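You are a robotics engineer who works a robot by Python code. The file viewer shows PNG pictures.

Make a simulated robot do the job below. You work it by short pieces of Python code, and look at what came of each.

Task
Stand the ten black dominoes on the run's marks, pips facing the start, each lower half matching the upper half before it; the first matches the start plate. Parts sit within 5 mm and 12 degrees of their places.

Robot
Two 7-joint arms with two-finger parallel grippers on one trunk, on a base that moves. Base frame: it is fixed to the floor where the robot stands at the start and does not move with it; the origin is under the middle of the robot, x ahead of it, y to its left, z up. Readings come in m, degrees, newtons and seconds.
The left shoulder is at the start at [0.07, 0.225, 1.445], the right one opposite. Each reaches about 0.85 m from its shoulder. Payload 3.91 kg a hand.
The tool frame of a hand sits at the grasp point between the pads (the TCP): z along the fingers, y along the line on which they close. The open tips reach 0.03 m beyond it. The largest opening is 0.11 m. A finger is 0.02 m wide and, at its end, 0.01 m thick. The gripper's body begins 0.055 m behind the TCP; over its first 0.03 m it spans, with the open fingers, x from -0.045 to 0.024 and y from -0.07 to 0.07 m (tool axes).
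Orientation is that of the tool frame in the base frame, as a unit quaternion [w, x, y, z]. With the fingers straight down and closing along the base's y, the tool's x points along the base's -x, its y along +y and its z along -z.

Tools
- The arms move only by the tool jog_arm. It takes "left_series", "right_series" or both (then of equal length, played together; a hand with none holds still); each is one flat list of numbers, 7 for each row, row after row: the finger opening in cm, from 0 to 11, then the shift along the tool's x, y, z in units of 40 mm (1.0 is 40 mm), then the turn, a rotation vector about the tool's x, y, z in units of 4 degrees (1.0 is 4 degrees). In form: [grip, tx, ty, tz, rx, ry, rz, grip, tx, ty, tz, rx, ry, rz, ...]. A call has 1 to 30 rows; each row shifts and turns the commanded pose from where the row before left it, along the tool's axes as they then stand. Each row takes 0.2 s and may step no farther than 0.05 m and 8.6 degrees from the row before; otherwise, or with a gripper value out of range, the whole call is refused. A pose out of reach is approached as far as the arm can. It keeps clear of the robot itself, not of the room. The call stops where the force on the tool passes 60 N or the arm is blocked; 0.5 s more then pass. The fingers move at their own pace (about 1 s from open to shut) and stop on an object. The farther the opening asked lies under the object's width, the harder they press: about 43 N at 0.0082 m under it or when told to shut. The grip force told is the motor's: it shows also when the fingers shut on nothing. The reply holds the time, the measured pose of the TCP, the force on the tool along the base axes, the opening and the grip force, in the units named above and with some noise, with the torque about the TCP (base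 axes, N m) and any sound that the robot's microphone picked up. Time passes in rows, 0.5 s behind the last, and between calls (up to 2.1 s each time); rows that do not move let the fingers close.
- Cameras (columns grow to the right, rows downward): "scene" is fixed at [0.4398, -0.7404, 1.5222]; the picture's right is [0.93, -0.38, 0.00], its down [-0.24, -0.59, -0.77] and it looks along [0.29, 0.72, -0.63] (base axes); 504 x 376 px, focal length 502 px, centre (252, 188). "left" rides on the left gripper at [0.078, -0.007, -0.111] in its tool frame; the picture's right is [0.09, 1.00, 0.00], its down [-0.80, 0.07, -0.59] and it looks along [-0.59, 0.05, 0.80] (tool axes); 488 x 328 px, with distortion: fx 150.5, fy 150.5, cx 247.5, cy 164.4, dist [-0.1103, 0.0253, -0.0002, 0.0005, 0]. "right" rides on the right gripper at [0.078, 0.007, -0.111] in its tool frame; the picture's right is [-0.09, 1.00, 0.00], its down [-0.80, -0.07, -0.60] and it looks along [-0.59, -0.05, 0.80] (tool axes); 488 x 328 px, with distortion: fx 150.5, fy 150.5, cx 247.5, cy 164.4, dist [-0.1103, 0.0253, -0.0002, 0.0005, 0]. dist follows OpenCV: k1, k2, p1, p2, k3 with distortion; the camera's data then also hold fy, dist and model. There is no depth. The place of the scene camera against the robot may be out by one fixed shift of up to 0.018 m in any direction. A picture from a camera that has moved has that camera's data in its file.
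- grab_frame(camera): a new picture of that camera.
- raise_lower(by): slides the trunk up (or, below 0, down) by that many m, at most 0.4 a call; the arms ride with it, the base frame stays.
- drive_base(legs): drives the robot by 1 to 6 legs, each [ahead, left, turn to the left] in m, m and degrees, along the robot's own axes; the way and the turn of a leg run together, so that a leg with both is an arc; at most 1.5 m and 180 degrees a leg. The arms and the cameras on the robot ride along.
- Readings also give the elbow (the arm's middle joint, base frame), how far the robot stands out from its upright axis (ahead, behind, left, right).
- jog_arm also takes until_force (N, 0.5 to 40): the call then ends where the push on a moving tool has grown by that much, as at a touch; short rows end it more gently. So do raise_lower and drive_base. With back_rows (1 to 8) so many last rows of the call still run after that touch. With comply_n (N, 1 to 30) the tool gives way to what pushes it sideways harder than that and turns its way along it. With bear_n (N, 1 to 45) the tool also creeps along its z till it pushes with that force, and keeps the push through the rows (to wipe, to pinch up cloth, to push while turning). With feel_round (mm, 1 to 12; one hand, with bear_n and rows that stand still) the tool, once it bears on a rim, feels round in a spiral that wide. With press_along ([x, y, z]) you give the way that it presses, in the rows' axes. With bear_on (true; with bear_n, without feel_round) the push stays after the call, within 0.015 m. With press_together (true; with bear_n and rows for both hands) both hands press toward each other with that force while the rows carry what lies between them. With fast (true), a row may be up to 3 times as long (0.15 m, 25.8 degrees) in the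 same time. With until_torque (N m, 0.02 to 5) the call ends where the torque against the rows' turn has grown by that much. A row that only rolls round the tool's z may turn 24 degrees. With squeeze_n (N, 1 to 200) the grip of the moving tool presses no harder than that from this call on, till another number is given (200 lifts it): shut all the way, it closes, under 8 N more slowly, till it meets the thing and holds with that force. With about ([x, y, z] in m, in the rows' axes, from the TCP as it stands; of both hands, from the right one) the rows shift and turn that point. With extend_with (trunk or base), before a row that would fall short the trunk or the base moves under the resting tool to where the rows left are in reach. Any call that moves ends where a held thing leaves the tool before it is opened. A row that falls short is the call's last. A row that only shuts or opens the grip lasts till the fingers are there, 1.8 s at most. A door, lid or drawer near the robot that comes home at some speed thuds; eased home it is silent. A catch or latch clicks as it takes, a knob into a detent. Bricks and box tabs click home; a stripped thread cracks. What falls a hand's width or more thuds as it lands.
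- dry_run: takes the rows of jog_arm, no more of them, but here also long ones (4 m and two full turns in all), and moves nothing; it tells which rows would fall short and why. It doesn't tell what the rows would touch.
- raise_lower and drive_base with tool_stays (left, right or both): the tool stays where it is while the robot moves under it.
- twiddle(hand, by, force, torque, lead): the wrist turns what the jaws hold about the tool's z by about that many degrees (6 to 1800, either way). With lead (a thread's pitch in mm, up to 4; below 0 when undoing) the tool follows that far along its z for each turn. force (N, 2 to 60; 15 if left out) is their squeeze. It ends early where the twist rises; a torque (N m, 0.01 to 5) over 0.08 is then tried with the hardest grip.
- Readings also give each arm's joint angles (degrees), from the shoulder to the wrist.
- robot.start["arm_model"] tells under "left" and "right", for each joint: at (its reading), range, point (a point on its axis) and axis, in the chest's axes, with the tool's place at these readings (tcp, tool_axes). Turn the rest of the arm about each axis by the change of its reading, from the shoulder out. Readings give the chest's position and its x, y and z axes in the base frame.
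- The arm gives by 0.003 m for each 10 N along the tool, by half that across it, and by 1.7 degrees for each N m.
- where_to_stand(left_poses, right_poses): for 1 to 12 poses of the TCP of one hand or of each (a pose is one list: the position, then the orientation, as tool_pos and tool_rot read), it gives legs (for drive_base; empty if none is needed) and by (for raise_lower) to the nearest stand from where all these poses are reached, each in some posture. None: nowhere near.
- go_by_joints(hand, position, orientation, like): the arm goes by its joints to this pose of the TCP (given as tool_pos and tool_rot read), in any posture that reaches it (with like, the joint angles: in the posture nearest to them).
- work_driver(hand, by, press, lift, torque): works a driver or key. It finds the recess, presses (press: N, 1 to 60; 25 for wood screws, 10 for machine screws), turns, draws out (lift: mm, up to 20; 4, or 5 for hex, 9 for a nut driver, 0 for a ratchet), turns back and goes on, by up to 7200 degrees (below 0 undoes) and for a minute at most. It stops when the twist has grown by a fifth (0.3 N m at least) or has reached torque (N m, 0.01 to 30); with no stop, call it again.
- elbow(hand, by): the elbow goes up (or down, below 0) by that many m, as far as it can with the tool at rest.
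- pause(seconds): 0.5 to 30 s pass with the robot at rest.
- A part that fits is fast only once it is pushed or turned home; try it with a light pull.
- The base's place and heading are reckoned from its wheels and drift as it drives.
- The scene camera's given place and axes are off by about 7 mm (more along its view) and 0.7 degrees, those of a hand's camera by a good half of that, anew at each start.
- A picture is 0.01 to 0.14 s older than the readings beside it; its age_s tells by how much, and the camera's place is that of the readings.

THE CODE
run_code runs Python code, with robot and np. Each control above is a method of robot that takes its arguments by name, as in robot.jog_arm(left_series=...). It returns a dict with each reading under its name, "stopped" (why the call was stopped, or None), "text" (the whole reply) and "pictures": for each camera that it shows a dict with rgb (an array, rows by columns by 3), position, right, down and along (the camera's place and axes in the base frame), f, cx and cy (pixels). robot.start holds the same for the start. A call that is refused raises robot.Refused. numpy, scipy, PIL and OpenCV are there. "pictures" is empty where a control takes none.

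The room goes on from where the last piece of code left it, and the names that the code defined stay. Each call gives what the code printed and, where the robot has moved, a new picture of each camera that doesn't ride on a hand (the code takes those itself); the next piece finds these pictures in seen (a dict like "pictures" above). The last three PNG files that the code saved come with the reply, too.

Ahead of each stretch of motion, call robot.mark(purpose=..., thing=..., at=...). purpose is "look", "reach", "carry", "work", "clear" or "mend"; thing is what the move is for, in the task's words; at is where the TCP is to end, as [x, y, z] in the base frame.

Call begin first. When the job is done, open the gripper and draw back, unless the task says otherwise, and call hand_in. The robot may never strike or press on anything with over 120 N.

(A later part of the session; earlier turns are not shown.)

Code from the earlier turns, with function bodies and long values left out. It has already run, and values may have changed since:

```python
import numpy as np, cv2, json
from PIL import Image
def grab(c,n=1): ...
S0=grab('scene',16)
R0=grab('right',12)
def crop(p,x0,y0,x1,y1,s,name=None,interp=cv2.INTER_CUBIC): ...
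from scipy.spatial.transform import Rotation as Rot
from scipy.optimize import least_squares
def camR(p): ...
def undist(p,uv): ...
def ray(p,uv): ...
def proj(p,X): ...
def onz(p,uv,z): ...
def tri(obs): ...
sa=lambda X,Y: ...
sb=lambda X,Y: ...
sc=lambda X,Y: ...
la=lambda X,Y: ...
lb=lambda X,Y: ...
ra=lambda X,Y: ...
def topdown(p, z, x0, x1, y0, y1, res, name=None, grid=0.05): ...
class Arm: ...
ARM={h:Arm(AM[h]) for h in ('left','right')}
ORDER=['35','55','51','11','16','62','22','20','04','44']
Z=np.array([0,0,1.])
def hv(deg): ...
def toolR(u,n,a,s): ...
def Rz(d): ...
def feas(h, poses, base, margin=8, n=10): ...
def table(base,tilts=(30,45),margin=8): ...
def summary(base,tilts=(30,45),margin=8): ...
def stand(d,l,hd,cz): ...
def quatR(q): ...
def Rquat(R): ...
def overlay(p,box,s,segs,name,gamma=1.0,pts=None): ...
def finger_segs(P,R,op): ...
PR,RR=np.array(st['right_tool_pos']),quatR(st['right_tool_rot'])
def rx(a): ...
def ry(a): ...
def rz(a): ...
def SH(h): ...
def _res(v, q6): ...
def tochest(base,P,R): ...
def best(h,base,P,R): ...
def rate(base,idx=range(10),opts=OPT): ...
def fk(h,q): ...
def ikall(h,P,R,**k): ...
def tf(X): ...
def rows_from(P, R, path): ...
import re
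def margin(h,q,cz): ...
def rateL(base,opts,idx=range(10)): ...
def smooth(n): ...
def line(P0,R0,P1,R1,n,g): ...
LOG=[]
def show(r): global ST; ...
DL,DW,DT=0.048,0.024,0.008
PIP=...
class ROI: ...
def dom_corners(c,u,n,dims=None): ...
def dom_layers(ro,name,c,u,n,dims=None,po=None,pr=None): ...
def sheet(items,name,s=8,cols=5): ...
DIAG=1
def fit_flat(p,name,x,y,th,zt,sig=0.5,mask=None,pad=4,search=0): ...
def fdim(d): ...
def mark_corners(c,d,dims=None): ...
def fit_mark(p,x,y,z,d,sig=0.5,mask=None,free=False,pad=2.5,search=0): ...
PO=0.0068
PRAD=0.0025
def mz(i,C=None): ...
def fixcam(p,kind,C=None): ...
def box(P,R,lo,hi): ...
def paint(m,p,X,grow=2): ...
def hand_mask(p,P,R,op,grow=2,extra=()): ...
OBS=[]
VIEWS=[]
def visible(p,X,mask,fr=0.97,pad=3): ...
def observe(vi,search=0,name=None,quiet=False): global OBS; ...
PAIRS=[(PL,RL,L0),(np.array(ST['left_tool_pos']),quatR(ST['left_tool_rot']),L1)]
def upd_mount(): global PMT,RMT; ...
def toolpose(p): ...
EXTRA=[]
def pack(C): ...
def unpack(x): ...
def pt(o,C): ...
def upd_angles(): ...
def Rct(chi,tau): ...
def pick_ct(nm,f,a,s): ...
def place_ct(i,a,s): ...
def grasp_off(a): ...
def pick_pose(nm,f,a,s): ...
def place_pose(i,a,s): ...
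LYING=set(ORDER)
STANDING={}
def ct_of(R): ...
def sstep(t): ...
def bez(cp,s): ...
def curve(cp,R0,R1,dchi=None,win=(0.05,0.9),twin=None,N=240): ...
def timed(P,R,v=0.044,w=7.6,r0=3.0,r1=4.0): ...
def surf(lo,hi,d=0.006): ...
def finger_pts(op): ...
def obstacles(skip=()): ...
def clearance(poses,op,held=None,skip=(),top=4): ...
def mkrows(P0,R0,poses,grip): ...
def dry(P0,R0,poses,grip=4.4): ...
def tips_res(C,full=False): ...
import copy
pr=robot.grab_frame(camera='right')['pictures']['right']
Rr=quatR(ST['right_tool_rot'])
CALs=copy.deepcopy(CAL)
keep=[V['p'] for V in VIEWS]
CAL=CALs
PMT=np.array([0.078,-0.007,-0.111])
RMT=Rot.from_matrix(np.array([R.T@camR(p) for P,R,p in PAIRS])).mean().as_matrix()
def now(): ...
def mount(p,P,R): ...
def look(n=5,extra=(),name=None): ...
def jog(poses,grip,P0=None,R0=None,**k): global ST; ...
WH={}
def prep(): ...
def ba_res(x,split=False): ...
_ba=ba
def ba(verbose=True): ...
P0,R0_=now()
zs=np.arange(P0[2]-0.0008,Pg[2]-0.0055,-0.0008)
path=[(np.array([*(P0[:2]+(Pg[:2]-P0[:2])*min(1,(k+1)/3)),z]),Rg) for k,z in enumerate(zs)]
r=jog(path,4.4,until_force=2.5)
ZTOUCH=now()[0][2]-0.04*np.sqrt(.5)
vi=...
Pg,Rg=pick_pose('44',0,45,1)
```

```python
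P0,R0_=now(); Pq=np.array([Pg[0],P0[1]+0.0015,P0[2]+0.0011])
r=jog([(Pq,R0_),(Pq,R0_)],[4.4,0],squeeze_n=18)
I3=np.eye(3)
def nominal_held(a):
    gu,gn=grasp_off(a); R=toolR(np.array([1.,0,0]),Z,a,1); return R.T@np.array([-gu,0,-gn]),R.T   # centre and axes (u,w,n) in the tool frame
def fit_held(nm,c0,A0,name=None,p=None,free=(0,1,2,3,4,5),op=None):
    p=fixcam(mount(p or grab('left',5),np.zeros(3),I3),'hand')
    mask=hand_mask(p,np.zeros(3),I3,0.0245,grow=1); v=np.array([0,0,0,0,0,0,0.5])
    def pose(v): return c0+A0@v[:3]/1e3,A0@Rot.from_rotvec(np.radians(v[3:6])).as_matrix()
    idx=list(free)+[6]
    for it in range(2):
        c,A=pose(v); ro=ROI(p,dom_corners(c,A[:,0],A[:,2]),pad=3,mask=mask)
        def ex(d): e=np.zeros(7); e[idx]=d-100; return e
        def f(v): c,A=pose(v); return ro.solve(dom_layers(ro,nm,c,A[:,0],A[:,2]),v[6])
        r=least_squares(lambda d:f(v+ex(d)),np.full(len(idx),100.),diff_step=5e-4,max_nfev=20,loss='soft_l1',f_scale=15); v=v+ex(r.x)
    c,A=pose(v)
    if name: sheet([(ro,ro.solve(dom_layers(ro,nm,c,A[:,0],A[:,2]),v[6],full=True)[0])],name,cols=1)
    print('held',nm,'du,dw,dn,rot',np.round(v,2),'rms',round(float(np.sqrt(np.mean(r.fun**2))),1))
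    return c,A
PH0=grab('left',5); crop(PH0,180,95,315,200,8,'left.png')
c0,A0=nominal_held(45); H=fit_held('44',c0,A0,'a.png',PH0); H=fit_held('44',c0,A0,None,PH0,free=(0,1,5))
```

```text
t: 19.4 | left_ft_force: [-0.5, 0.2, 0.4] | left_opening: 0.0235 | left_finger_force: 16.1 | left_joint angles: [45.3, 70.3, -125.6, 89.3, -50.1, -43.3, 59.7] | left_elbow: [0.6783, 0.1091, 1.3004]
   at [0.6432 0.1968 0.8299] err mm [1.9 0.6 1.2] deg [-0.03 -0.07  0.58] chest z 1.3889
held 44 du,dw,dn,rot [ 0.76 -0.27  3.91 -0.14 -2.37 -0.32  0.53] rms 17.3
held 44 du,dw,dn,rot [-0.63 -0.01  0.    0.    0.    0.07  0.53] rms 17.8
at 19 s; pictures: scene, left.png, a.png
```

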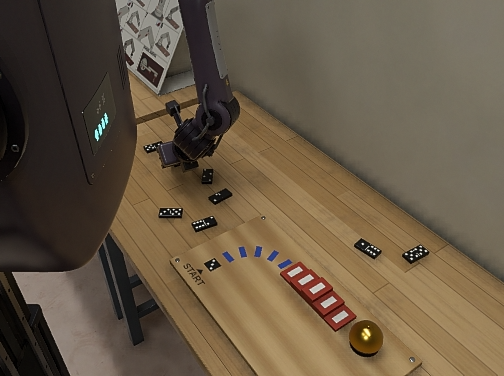

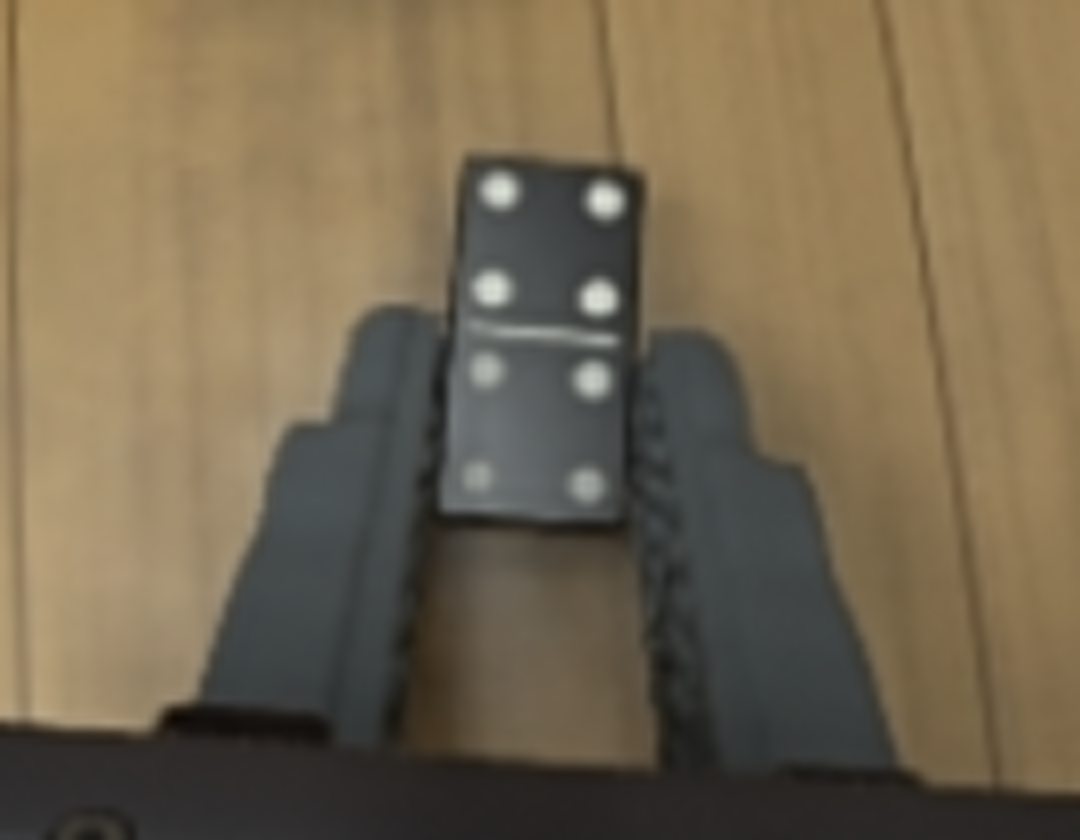

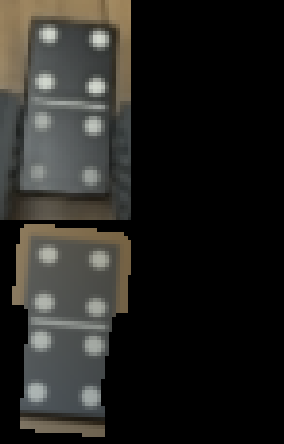

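```python
items=[]
for vi in (3,4,5):
    V=VIEWS[vi]; p=fixcam(V['p'],'hand'); mask=hand_mask(p,V['P'],V['R'],V['op'])
    for nm in ('51','11','04'):
        x,y,th=CAL['dom'][nm]; v,e,ro,_=fit_flat(p,nm,x,y,th,CAL['zt'],mask=mask); items.append((nm,v,ro))
def fdim(d):
    d=d-100; out=[]
    for k,(nm,v0,ro) in enumerate(items):
        v=v0[:3]+d[5+3*k:8+3*k]; dims=np.array([48,24,8])+d[:3]
        out.append(ro.solve(dom_layers(ro,nm,np.array([v[0]/1e3,v[1]/1e3,CAL['zt']+dims[2]/2e3]),hv(v[2]),Z,tuple(dims/1e3),PO+d[3]/1e3,PRAD+d[4]/1e3),v0[3]))
    return np.concatenate(out)
r=least_squares(fdim,np.full(5+3*len(items),100.),diff_step=5e-4,max_nfev=6); print(r.x[:5]-100+[48,24,8,PO*1e3,PRAD*1e3],np.sqrt(np.mean(r.fun**2)))
print([round(float(np.linalg.norm(CAL['mk'][i+1][:2]-CAL['mk'][i][:2]))*1e3,2) for i in range(9)])
for m in CAL['mk']: print(m)
# pip centres of the held domino
p=fixcam(mount(PH0,np.zeros(3),I3),'hand'); uv=np.array([(499,189),(605,199),(492,288),(598,297),(485,370),(592,379),(477,476),(587,485)])/8+[180,95]
P0,R0_=now(); pw=fixcam(mount(PH0,P0,R0_),'hand'); X=onz(pw,uv,CAL['zt']+0.008); print((X-X.mean(0))@Rz(CAL['dom']['44'][2])*1e3,X.mean(0))
```

```text
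[48.2146 23.2504  8.4962  6.7985  2.5011] 10.17328272980615
[30.48, 29.77, 30.21, 30.2, 29.94, 30.06, 30.2, 30.13, 30.02]
[ 0.6505 -0.1236 13.3071]
[ 0.6809 -0.122  -8.7048]
[  0.7087  -0.1327 -31.6356]
[  0.7312  -0.1529 -54.1551]
[  0.7436  -0.1804 -76.7448]
[  0.7503  -0.2096 -76.3276]
[  0.7573  -0.2389 -76.4706]
[  0.7643  -0.2682 -76.7587]
[  0.7714  -0.2975 -76.7038]
[  0.7783  -0.3267 -76.2628]
[[-19.2183  -7.1051  -0.    ]
 [-19.2755   6.8732  -0.    ]
 [ -5.4717  -6.8856  -0.    ]
 [ -5.6055   6.8377  -0.    ]
 [  5.5409  -6.8721  -0.    ]
 [  5.446    6.7955  -0.    ]
 [ 19.3247  -6.7391  -0.    ]
 [ 19.2594   7.0954  -0.    ]] [0.6409 0.226  0.8079]
at 19 s; pictures: none, as the robot has not moved
```

```python
PC=0.012
def dom_layers(ro,name,c,u,n,dims=None,po=None,pr=None,pc=None):
    L,W,T_=dims or VD; po=po or PO; pr=pr or PRAD; pc=pc or PC; w=np.cross(n,u); C=dom_corners(c,u,n,(L,W,T_))
    lay=[ro.poly(C)]
    if (ro.p['position']-c-n*T_/2)@n>0:
        top=ro.poly(C[:4]); a,b=ro.plane(c+n*T_/2,u,w,n); d=np.full(len(a),1.0)
        for k,sg in ((int(name[0]),-1),(int(name[1]),1)):
            for i,j in PIP[k]: d=np.minimum(d,np.hypot(a-sg*pc-i*po,b-j*po*DIAG)-pr)
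        ln=np.maximum(abs(a)-0.0006,abs(b)-W*0.4)
        lay+=[top,ro.soft(d)*top,ro.soft(ln)*top]
    return lay
def dimfit(items):
    def fdim(d):
        d=d-100; out=[]
        for k,(nm,v0,ro) in enumerate(items):
            v=v0[:3]+d[6+3*k:9+3*k]; dims=np.array([48,24,8])+d[:3]
            out.append(ro.solve(dom_layers(ro,nm,np.array([v[0]/1e3,v[1]/1e3,CAL['zt']+dims[2]/2e3]),hv(v[2]),Z,tuple(dims/1e3),PO+d[3]/1e3,PRAD+d[4]/1e3,PC+d[5]/1e3),v0[3]))
        return np.concatenate(out)
    r=least_squares(fdim,np.full(6+3*len(items),100.),diff_step=5e-4,max_nfev=6); print(r.x[:6]-100+[48,24,8,PO*1e3,PRAD*1e3,PC*1e3],np.sqrt(np.mean(r.fun**2)))
VD=(0.048,0.024,0.008)
dimfit(items)
p=fixcam(S0,'scene'); its=[]
for nm in ORDER:
    x,y,th=CAL['dom'][nm]; v,e,ro,_=fit_flat(p,nm,x,y,th,CAL['zt']); its.append((nm,v,ro))
dimfit(its)
```

```text
[47.5748 23.1422  8.7188  6.7901  2.5116 12.2617] 9.781261964494924
[47.5104 23.0131  8.1324  6.7958  2.5408 12.3073] 13.879333035188017
at 19 s; pictures: none, as the robot has not moved
```

```python
DL,DW,DT=0.0488,0.0244,0.0082; PC=0.01227; VD=(0.0476,0.0231,0.0084)
def held_from_grasp(nm,f,p=None,name=None):
    P,R=now(); x,y,th=CAL['dom'][nm]; y_=R[:,1]; u=np.cross(y_,Z); u/=np.linalg.norm(u)
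    if u@hv(th+180*f)<0: u=-u
    A=np.array([u,np.cross(Z,u),Z]).T; c=np.array([x,y,CAL['zt']+DT/2]); c=c-y_*((c-P)@y_)*1.0; c[2]=CAL['zt']+DT/2
    return fit_held(nm,R.T@(c-P),R.T@A,name,p,free=(0,1,5))
def place_tool(i,H,dz=0.0,back=0.0):
    x,y,d=CAL['mk'][i]; n=-hv(d); A=np.array([Z,np.cross(n,Z),n]).T; R=A@H[1].T
    return np.array([x,y,mz(i)+DL/2+dz])+n*back-R@H[0],R
def dom_world(H):
    P,R=now(); return P+R@H[0],R@H[1]
def report(i,c,A,tag=''):
    x,y,d=CAL['mk'][i]; foot=c-A[:,0]*DL/2; e=(foot-[x,y,mz(i)])@Rz(d)*1e3; B=Rz(d).T@A
    print(tag,f'mark {i+1}: foot along {e[0]:.1f} left {e[1]:.1f} up {e[2]:.1f} mm; lean fwd {np.degrees(B[0,0]):.1f} left {np.degrees(B[1,0]):.1f}; yaw {np.degrees(np.arctan2(-B[1,2],-B[0,2])):.1f}'); return e
def carry_path(i,H,lift=0.10,over=0.10,dchi=None,dz=0.006,back=0.001,win=(0.06,0.88),mid=None,twin=None):
    P0,R0=now(); P1,R1=place_tool(i,H,dz,back); n=-hv(CAL['mk'][i][2])
    cp=[P0,P0+Z*lift]+([mid] if mid is not None else [])+[P1+Z*over+n*0.035,P1]
    P,R=curve(cp,R0,R1,dchi=dchi,win=win,twin=twin); path=timed(P,R,r0=3.5,r1=4.5)
    print('rows',len(path),clearance(list(zip(P[12::4],R[12::4])),0.0245,H,top=5)); return path
H=held_from_grasp('44',0,PH0); LYING.discard('44')
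path=carry_path(9,H); d=dry(*now(),path,0); print(d)
if d.startswith('every'):
    robot.mark(purpose='carry',thing='4-4 domino to mark 10',at=list(place_tool(9,H)[0]))
    r=jog(path,0)
    PH1=grab('left',5); crop(PH1,130,40,370,200,6,'left.png'); SS=grab('scene',5); crop(SS,270,200,390,360,7,'b.png')
    fit_held('44',*H,'a.png',PH1); report(9,*dom_world(H))
```

```text
held 44 du,dw,dn,rot [-0.84  0.06  0.    0.    0.    0.11  0.5 ] rms 18.3
rows 20 [(8.7, 'held', 'step9', '56/57'), (9.7, 'held', 'step10', '56/57'), (14.7, 'held', 'table', '0/57'), (16.4, 'finger', 'table', '0/57'), (16.8, 'held', 'board', '56/57')]
every row is in reach
t: 24.4 | left_ft_force: [0.6, 0.6, -0.2] | left_opening: 0.0235 | left_finger_force: 15.5 | left_joint angles: [50.8, 59.8, -114.2, 102.7, 7.1, -6.3, 53.5] | left_elbow: [0.7119, 0.067, 1.2756]
   at [ 0.7685 -0.3027  0.875 ] err mm [-3.3 -2.1 -2.4] deg [ 0.27 -0.08 -0.25] chest z 1.3892
held 44 du,dw,dn,rot [  7.41  -0.79  19.77  -3.59 -12.98  -1.46   1.25] rms 19.6
 mark 10: foot along 0.0 left -3.7 up 3.5 mm; lean fwd 0.2 left -0.1; yaw -0.3
at 24 s; pictures: scene, left.png, b.png, a.png
```

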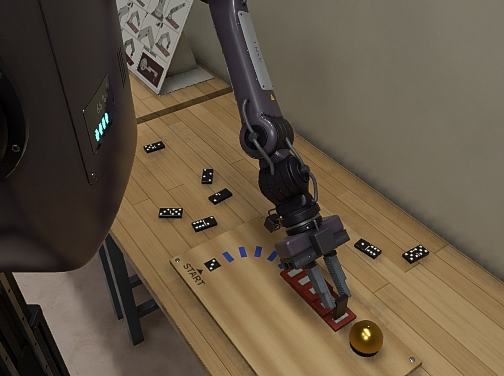

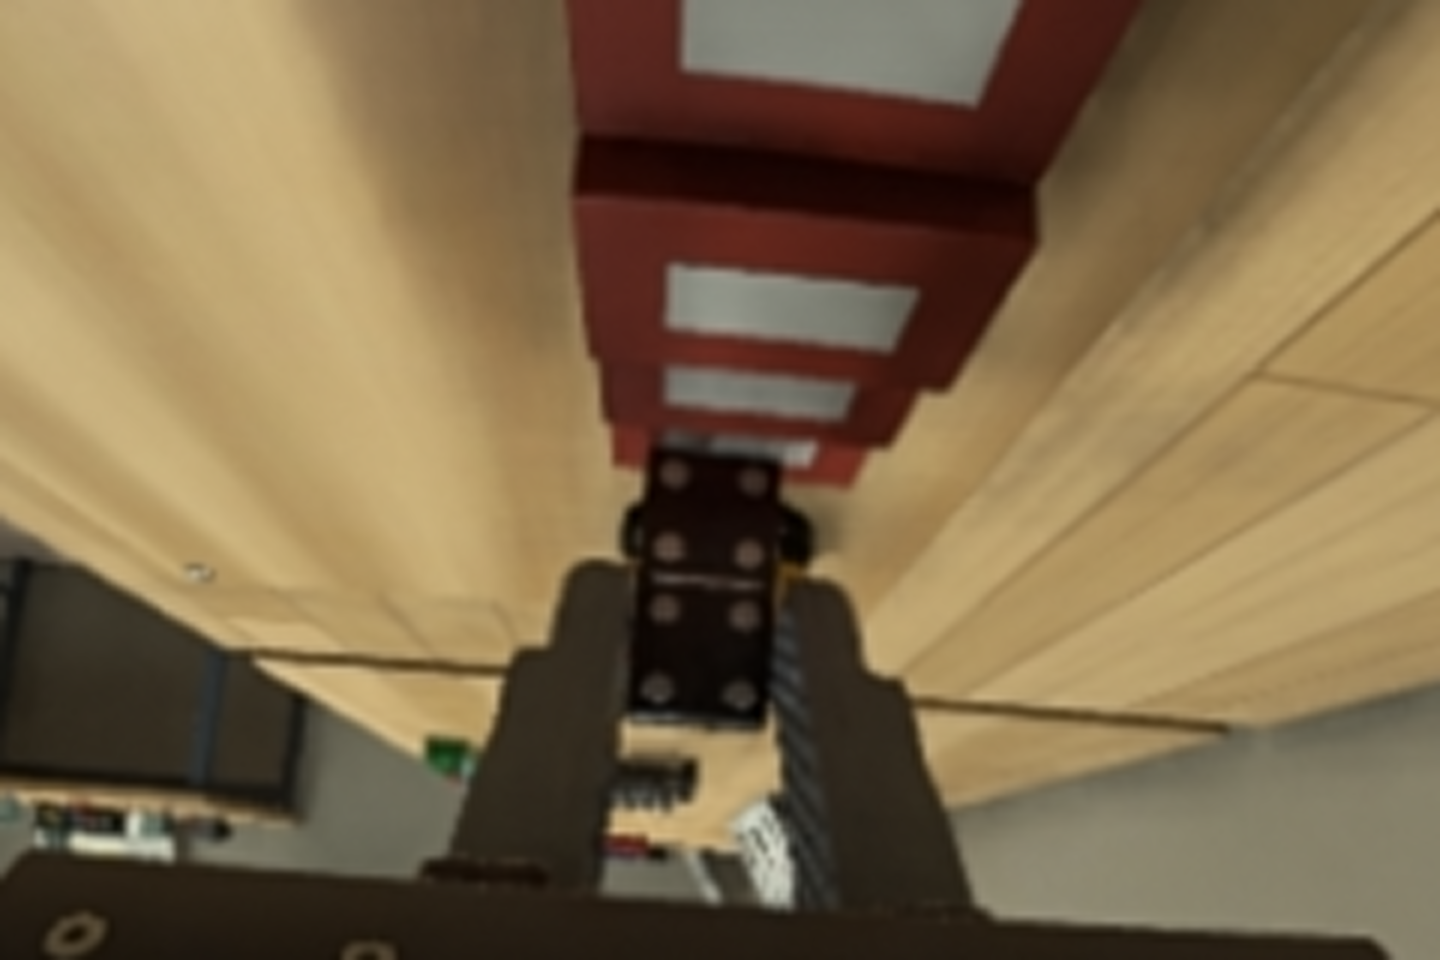

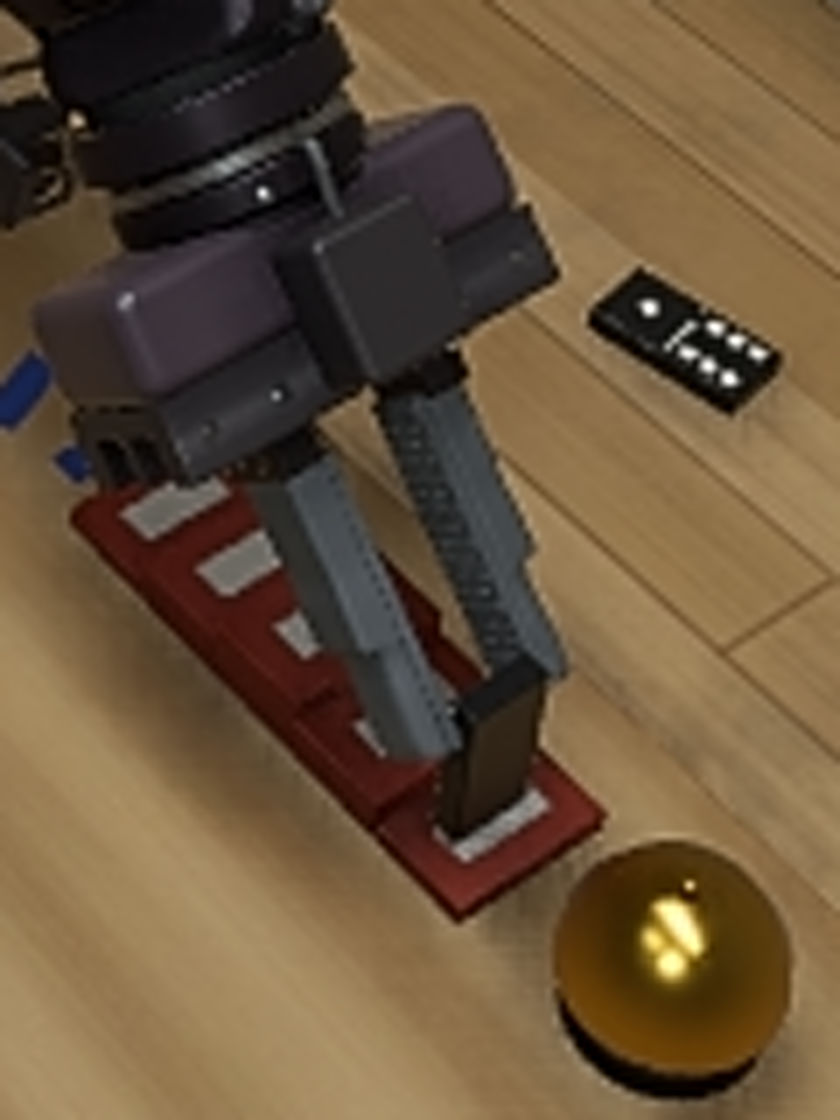

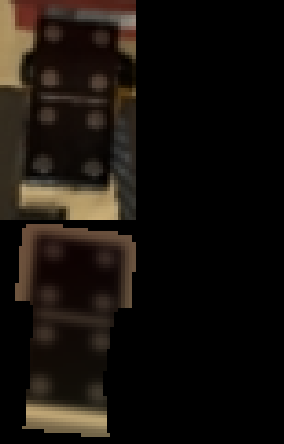

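```python
rg=LOG[-2]; Pg_,Rg_=np.array(rg['left_tool_pos']),quatR(rg['left_tool_rot'])
VIEWS.append(dict(p=mount(PH0,Pg_,Rg_),kind='hand',P=Pg_,R=Rg_,op=0.026,doms=['51','11','04'],marks=[],extra=[])); observe(len(VIEWS)-1)
print(LOG[-3]['text'][:260]); print(LOG[-2]['text'][:260])
P0,R0_=now(); p=fixcam(mount(PH1,P0,R0_),'hand'); c,A=dom_world(H)
def boxsegs(C,col): return [(C[[0,1,2,3,0]],col),(C[[4,5,6,7,4]],col)]+[(C[[k,k+4]],col) for k in range(4)]
def marksegs(idx,col=(0,255,0)): return [(mark_corners(np.array([*CAL['mk'][i][:2],mz(i)]),CAL['mk'][i][2])[[0,1,2,3,0]],col) for i in idx]
overlay(p,(190,0,330,170),7,marksegs(range(6,10))+boxsegs(dom_corners(c,A[:,0],A[:,2]),(0,255,255)),'a.png',0.7)
overlay(fixcam(SS,'scene'),(310,280,370,340),16,marksegs(range(8,10))+boxsegs(dom_corners(c,A[:,0],A[:,2]),(0,255,255)),'b.png',0.7);
```

```text
6 51 [ 0.37  0.24 -0.04  0.53 11.44]
6 11 [ 0.12  0.05 -0.16  0.59  9.58]
6 04 [ 0.1   0.15 -0.21  0.62 11.51]
t: 17.4
left_tool_pos: [0.6414, 0.1947, 0.8276]
left_tool_rot: [-0.28, 0.631, 0.674, 0.261]
left_ft_force: [-0.1, -0.4, 0.4]
left_torque: [0.0, 0.02, 0.01]
left_opening: 0.0441
left_finger_force: 0.0
left_joint angles: [45.2, 69.9, -125.9, 89.2, -49.9, -43.6, 
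t: 19.4
left_tool_pos: [0.6432, 0.1968, 0.8299]
left_tool_rot: [-0.281, 0.628, 0.678, 0.26]
left_ft_force: [-0.5, 0.2, 0.4]
left_torque: [-0.01, 0.02, -0.02]
left_opening: 0.0235
left_finger_force: 16.1
left_joint angles: [45.3, 70.3, -125.6, 89.3, -50.1, -43.
at 24 s; pictures: a.png, b.png
```

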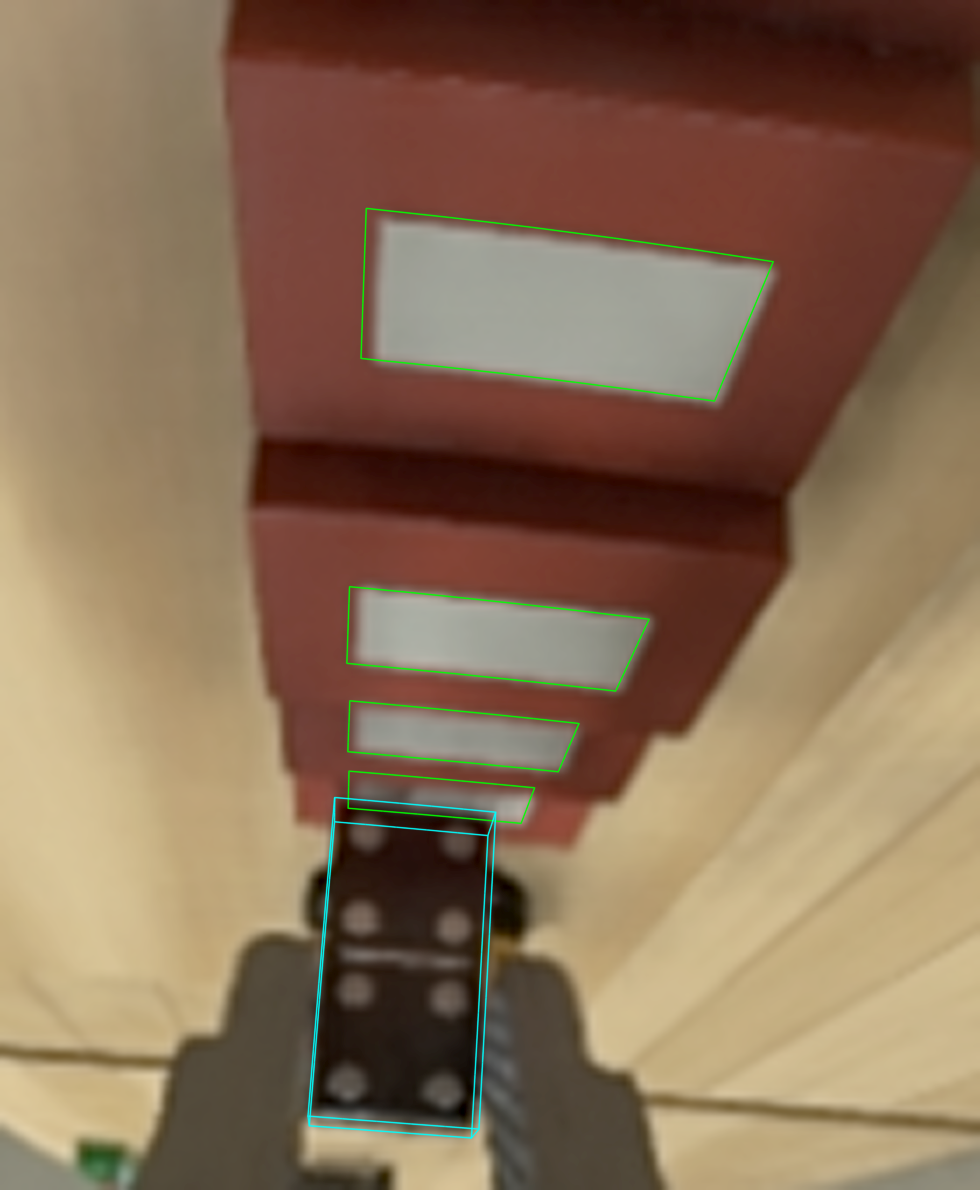

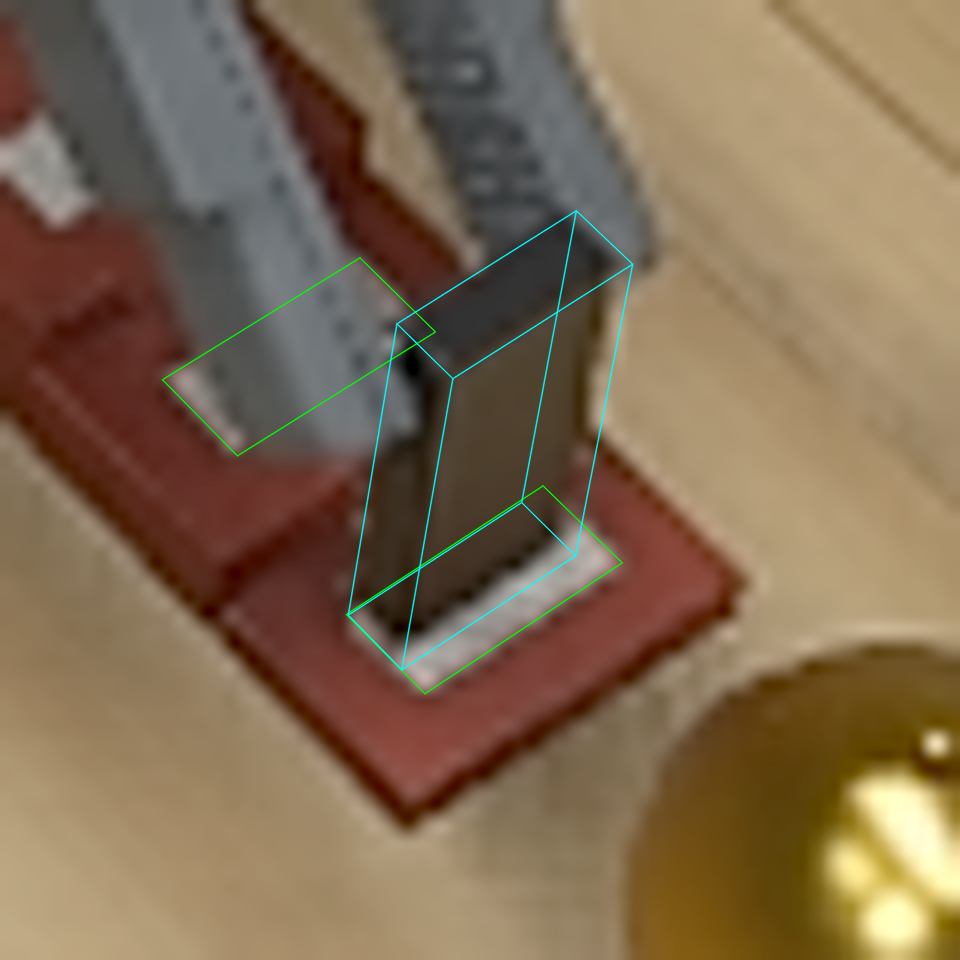

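```python
ML,MW=0.0274,0.0112
def fit_pips(nm,c0,A0,p,free=(0,1,2,4,5),name=None,quiet=False):
    p=fixcam(mount(p,np.zeros(3),I3),'hand'); v=np.array([0,0,0,0,0,0,0.6])
    def pose(v): return c0+A0@v[:3]/1e3,A0@Rot.from_rotvec(np.radians(v[3:6])).as_matrix()
    idx=list(free)+[6]
    for it in range(2):
        c,A=pose(v); ro=ROI(p,dom_corners(c,A[:,0],A[:,2],(0.0455,0.021,DT))[:4],pad=0.01)
        def ex(d): e=np.zeros(7); e[idx]=d-100; return e
        def f(v): c,A=pose(v); return ro.solve(dom_layers(ro,nm,c,A[:,0],A[:,2])[2:],v[6])
        r=least_squares(lambda d:f(v+ex(d)),np.full(len(idx),100.),diff_step=5e-4,max_nfev=20); v=v+ex(r.x)
    c,A=pose(v)
    if name: sheet([(ro,ro.solve(dom_layers(ro,nm,c,A[:,0],A[:,2])[2:],v[6],full=True)[0])],name,cols=1)
    if not quiet: print('pips',nm,'du,dw,dn,rot',np.round(v,2),'rms',round(float(np.sqrt(np.mean(r.fun**2))),1))
    return c,A
for ph in (PH0,PH1):
    fit_pips('44',*H,ph); fit_pips('44',*H,ph,free=(0,1,2,5))
vi=look(extra=[dom_corners(c,A[:,0],A[:,2],(0.052,0.028,0.012))]); observe(vi,name='a.png'); ba()
for k in range(len(VIEWS)): observe(k,quiet=True)
ba(); upd_angles()
print(CAL['mk'][9])
```

```text
pips 44 du,dw,dn,rot [-0.69  0.07 -1.32  0.    1.83 -0.05  0.46] rms 13.5
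pips 44 du,dw,dn,rot [-0.17  0.03 -0.09  0.    0.   -0.09  0.45] rms 13.5
pips 44 du,dw,dn,rot [ 0.26 -0.07  0.57  0.    0.09 -0.11  0.57] rms 4.8
pips 44 du,dw,dn,rot [ 0.29 -0.07  0.64  0.    0.   -0.11  0.57] rms 4.8
7 m 7 [ 0.69 -0.17  0.12  0.63  6.41]
7 m 8 [ 0.36  0.26  0.01  0.62 13.06]
7 m 9 [ 0.53 -0.36 -0.51  0.82  7.49]
hand [-0.2269 -0.713   8.2176] [-0.1596  0.19   -0.3324] sd [0.4655 0.5921 0.6213]
scene [16.7266 -1.0313  0.4253] [-0.4416 -0.5005 -0.2144] odo [ 4.6749 -3.6309 -0.0147] [ 0.0008  0.0014 -0.0998]
zt,zb,step [0.7999 0.8112 0.0069] sd [0.5738 0.7179 0.1294] sd dom 0.94 sd mk 0.78
rms px {0: 0.03, 1: 0.04, 2: 0.14, 3: 0.33, 4: 0.24, 5: 0.52, 6: 0.1, 7: 0.14}
hand [-0.185  -0.5948  8.1657] [-0.1453  0.1747 -0.3296] sd [0.465  0.5863 0.6203]
scene [16.5944 -0.9447  0.4083] [-0.4317 -0.4938 -0.221 ] odo [ 4.7884 -3.8819 -0.0187] [ 0.0007  0.0015 -0.0813]
zt,zb,step [0.7999 0.8113 0.0069] sd [0.5697 0.7152 0.1296] sd dom 0.94 sd mk 0.78
rms px {0: 0.04, 1: 0.04, 2: 0.14, 3: 0.35, 4: 0.22, 5: 0.51, 6: 0.11, 7: 0.15}
[  0.7785  -0.3268 -76.2582]
at 24 s; pictures: a.png
```

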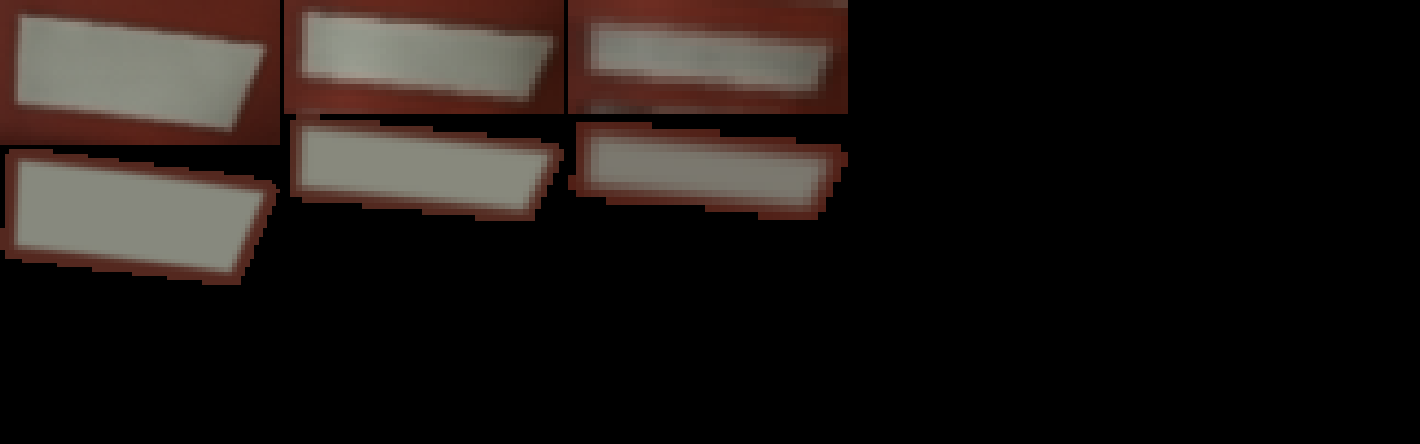

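```python
H=fit_pips('44',*H,PH1,free=(0,1,2,5)); report(9,*dom_world(H))
def set_down(i,H,fwd=0.0005,left=0.0,force=2.0,beyond=0.003):
    P0,R0=now(); P1,R1=place_tool(i,H); d=CAL['mk'][i][2]; P1=P1+hv(d)*fwd+hv(d+90)*left
    lat=np.linalg.norm((P1-P0)[:2]); n=int(np.clip(np.ceil(lat/0.0015),2,5)); path=[]
    z1=min(P0[2],P1[2]+0.0022); rv=Rot.from_matrix(R0.T@R1).as_rotvec()
    for k in range(n):
        s=(k+1)/n; path.append((np.array([*(P0[:2]+(P1[:2]-P0[:2])*sstep(s)),P0[2]+(z1-P0[2])*s]),R0@Rot.from_rotvec(rv*s).as_matrix()))
    path+=[(np.array([P1[0],P1[1],z]),R1) for z in np.arange(z1-0.0007,P1[2]-beyond,-0.0007)]
    r=jog(path,0,until_force=force); report(i,*dom_world(H),tag='down:'); return r
def check_pics(i,nm,H,held=True):
    global PH,SS
    PH=grab('left',4); SS=grab('scene',4); P0,R0=now(); p=fixcam(mount(PH,P0,R0),'hand'); c,A=dom_world(H)
    a=overlay(p,(205,85,290,170),8,marksegs([i])+boxsegs(dom_corners(c,A[:,0],A[:,2]),(0,255,255)),None,0.7)
    s=fixcam(SS,'scene'); u,v=np.round(proj(s,c)[0]).astype(int)
    b=overlay(s,(u-28,v-28,u+28,v+28),12,marksegs([i])+boxsegs(dom_corners(c,A[:,0],A[:,2]),(0,255,255)),None,0.7)
    o=np.zeros((680,680+672,3),np.uint8); o[:,:680]=a; o[:672,680:]=b; Image.fromarray(o).save('chk.png')
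    return fit_pips(nm,*H,PH,free=(0,1,2,4,5))
r=set_down(9,H); check_pics(9,'44',H);
```

```text
pips 44 du,dw,dn,rot [ 0.38 -0.1   0.74  0.    0.   -0.08  0.57] rms 4.8
 mark 10: foot along -0.8 left -4.0 up 3.7 mm; lean fwd 0.2 left -0.2; yaw -0.3
t: 27.0 | left_ft_force: [0.5, -0.7, -0.1] | left_opening: 0.0235 | left_finger_force: 15.6 | left_joint angles: [50.4, 59.3, -113.7, 101.0, 7.1, -4.8, 53.9] | left_elbow: [0.7121, 0.069, 1.2766] | stopped in row 10 (left hand): the force on the tool changed by as much as was asked; the commanded pose now lies on the row's line, as far along as the tool got
   at [ 0.7737 -0.3023  0.8717] err mm [1.  0.5 3.2] deg [ 0.03  0.1  -0.21] chest z 1.3892
down: mark 10: foot along 0.2 left 0.9 up 0.5 mm; lean fwd 0.1 left 0.1; yaw -0.2
pips 44 du,dw,dn,rot [-0.11  0.06 -0.38  0.   -0.29 -0.1   0.71] rms 5.3
at 27 s; pictures: scene, chk.png
```

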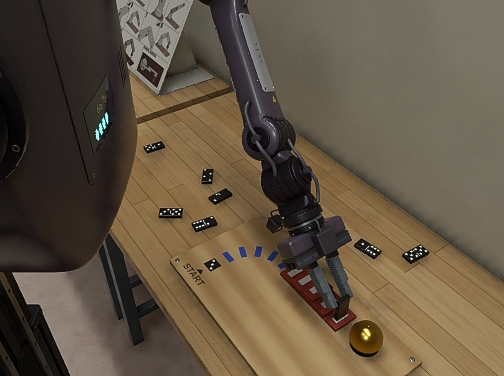

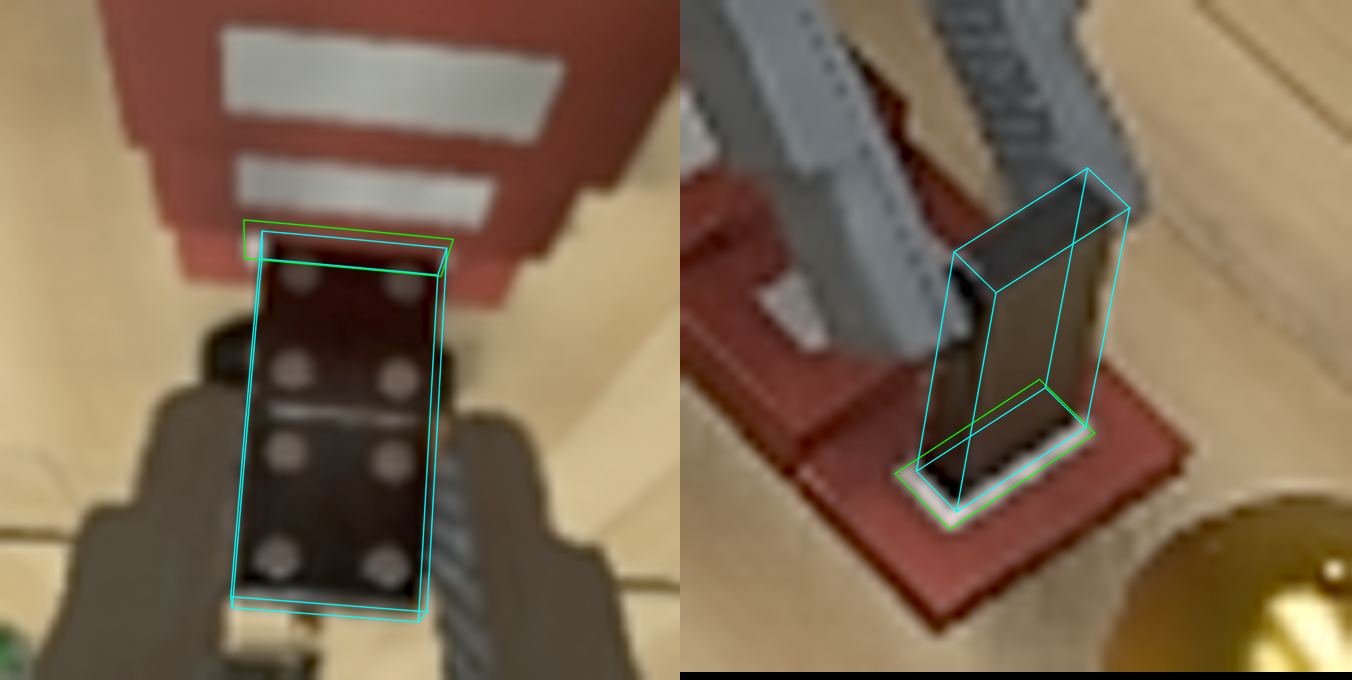

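```python
# chain of commanded orientations, rebuilt from the last calls
def rv(d): return Rot.from_rotvec(np.radians(d)).as_matrix()
_rd=[quatR(r['left_tool_rot']) for r in LOG[-5:]]; _er=[(0.03,0.09,-0.1),(-0.03,-0.07,0.58),(0.27,-0.08,-0.25),(0.03,0.1,-0.21)]
CH=[(I3,_rd[0])]
for k in range(4): CH.append((CH[-1][0]@_rd[k].T@rv(_er[k]).T@_rd[k+1],_rd[k+1]))
def Rcmd():
    R0=Rot.from_matrix(np.array([Rr@D.T for D,Rr in CH[-14:]])).mean().as_matrix(); return R0@CH[-1][0],R0
print([np.round(np.degrees(Rot.from_matrix(Rr@(Rcmd()[1]@D).T).as_rotvec()),2) for D,Rr in CH])
PCMD=now()[0]
def cmd(): return PCMD,Rcmd()[0]
def jog(poses,grip,P0=None,R0=None,**k):
    global ST,PCMD
    if P0 is None: P0,R0=now()
    Pc,Rc=cmd()
    r=robot.jog_arm(left_series=mkrows(P0,R0,poses,grip),**k); LOG.append(r); ST=r
    P,R=now(); e=P-poses[-1][0]; er=np.degrees(Rot.from_matrix(R@poses[-1][1].T).as_rotvec())
    last=poses[-1]
    if r['stopped']:
        m=re.search(r'row (\d+)',r['stopped'])
        if m and not k.get('back_rows'): last=poses[int(m.group(1))-1]
    CH.append((CH[-1][0]@R0.T@last[1],R)); pred=Pc+Rc@R0.T@(last[0]-P0)
    if r['stopped']: pred[2]=P[2]
    dev=P-pred; PCMD=pred+0.35*dev
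    keep=[l.replace('left_','') for l in r['text'].split('\n') if not l.startswith(('right','trunk travel','robot x','stands out','chest','left_tool','left_torque','left joints allow'))]
    print(' | '.join(keep)[:600]); print('   at',P,'err mm',np.round(e*1e3,1),'deg',np.round(er,2),'| vs cmd',np.round(dev*1e3,1),np.round(np.degrees(Rot.from_matrix(R@Rcmd()[0].T).as_rotvec()),2),'chest z',r['chest position'][2])
    return r
GAP=0.001
def reach_path(nm,f,a,s=1,out=0.13,over=0.09,dz=0.012,dchi=None,win=(0.14,0.9),mid=None,twin=None):
    P0,R0=cmd(); P1,R1=pick_pose(nm,f,a,s); P1=P1+Z*dz
    cp=[P0,P0-R0[:,2]*out]+([mid] if mid is not None else [])+[P1+Z*over-R1[:,2]*0.02,P1]
    P,R=curve(cp,R0,R1,dchi=dchi,win=win,twin=twin); path=timed(P,R,r0=4,r1=4)
    print('rows',len(path),clearance(list(zip(P[::3],R[::3])),0.046,top=5)); return path
STANDING[9]='44'
path=reach_path('04',0,45); Pg,Rg=pick_pose('04',0,45,1)
Hn=nominal_held(45); Pp,Rp=place_tool(8,Hn); P,R=curve([Pg,Pg+Z*.1,Pp+Z*.1,Pp],Rg,Rp,win=(.06,.88))
d=dry(*cmd(),path); print(d); print(dry(*cmd(),path+timed(P,R)))
```

```text
[array([-0.12, -0.02, -0.13]), array([-0.09,  0.07, -0.23]), array([-0.12,  0.  ,  0.35]), array([ 0.15, -0.08,  0.1 ]), array([ 0.18,  0.02, -0.11])]
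rows 23 [(9.7, 'finger', 'up10', '0/80'), (13.1, 'finger', '04', '79/80'), (15.6, 'finger', 'table', '79/80'), (18.7, 'finger', 'step9', '0/80'), (23.5, 'finger', 'bell', '0/80')]
every row is in reach
every row is in reach
at 27 s; pictures: scene
```

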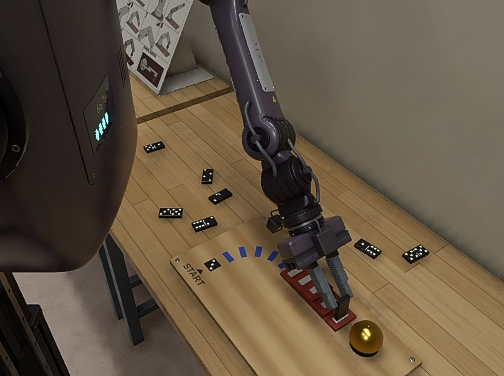

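```python
def release(i,nm):
    P0,R0=now(); robot.mark(purpose='clear',thing=f'{nm[0]}-{nm[1]} domino on mark {i+1}',at=list(P0-R0[:,2]*0.03))
    return jog([(P0,R0)],4.4)
def go_reach(nm,path,Pg):
    robot.mark(purpose='reach',thing=f'{nm[0]}-{nm[1]} domino',at=list(Pg))
    P0,R0=cmd(); r=jog(path,4.4,P0,R0); vi=look(name='left.png'); observe(vi,search=5); return r
def run_pic(name='run.png'):
    global SS
    SS=grab('scene',6); s=fixcam(SS,'scene'); sg=[]
    for i in STANDING:
        x,y,d=CAL['mk'][i]; C=dom_corners(np.array([x,y,mz(i)+DL/2]),Z,-hv(d)); sg+=[(C[[0,1,5,4,0]],(0,255,255))]
    overlay(s,(200,210,380,345),7,sg,name,0.7)
release(9,'44'); check_pics(9,'44',H)
path=reach_path('04',0,45); go_reach('04',path,Pg); run_pic()
```

```text
t: 27.8 | ft_force: [1.1, -0.5, 0.1] | mean force: [0.27, 0.22, 0.44] | opening: 0.0435 | finger_force: 0.1 | joint angles: [50.2, 59.3, -113.6, 101.2, 7.3, -5.2, 54.2] | elbow: [0.7129, 0.0711, 1.2776]
   at [ 0.7735 -0.3023  0.8718] err mm [-0.2  0.   0.1] deg [-0.03  0.    0.44] | vs cmd [-0.2  0.   0.1] [0.12 0.02 0.28] chest z 1.3892
pips 44 du,dw,dn,rot [-0.07 -0.35 -0.27  0.   -1.69 -0.18  0.69] rms 6.1
rows 23 [(9.8, 'finger', 'up10', '0/80'), (13.1, 'finger', '04', '79/80'), (15.6, 'finger', 'table', '79/80'), (18.8, 'finger', 'step9', '0/80'), (23.5, 'finger', 'bell', '0/80')]
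t: 33.4 | ft_force: [0.0, 0.5, 1.0] | opening: 0.0435 | finger_force: 0.0 | joint angles: [19.7, 78.9, -122.9, 86.9, -21.4, -40.2, 52.2] | elbow: [0.625, 0.1475, 1.3135]
   at [0.4956 0.3033 0.8402] err mm [-2.5 -2.2 -0.9] deg [-0.33  0.05  0.07] | vs cmd [-2.5 -2.2 -0.9] [-0.28  0.05  0.06] chest z 1.389
8 04 [-1.12 -3.13  1.13  0.97 17.5 ]
at 33 s; pictures: scene, chk.png, left.png, run.png
```

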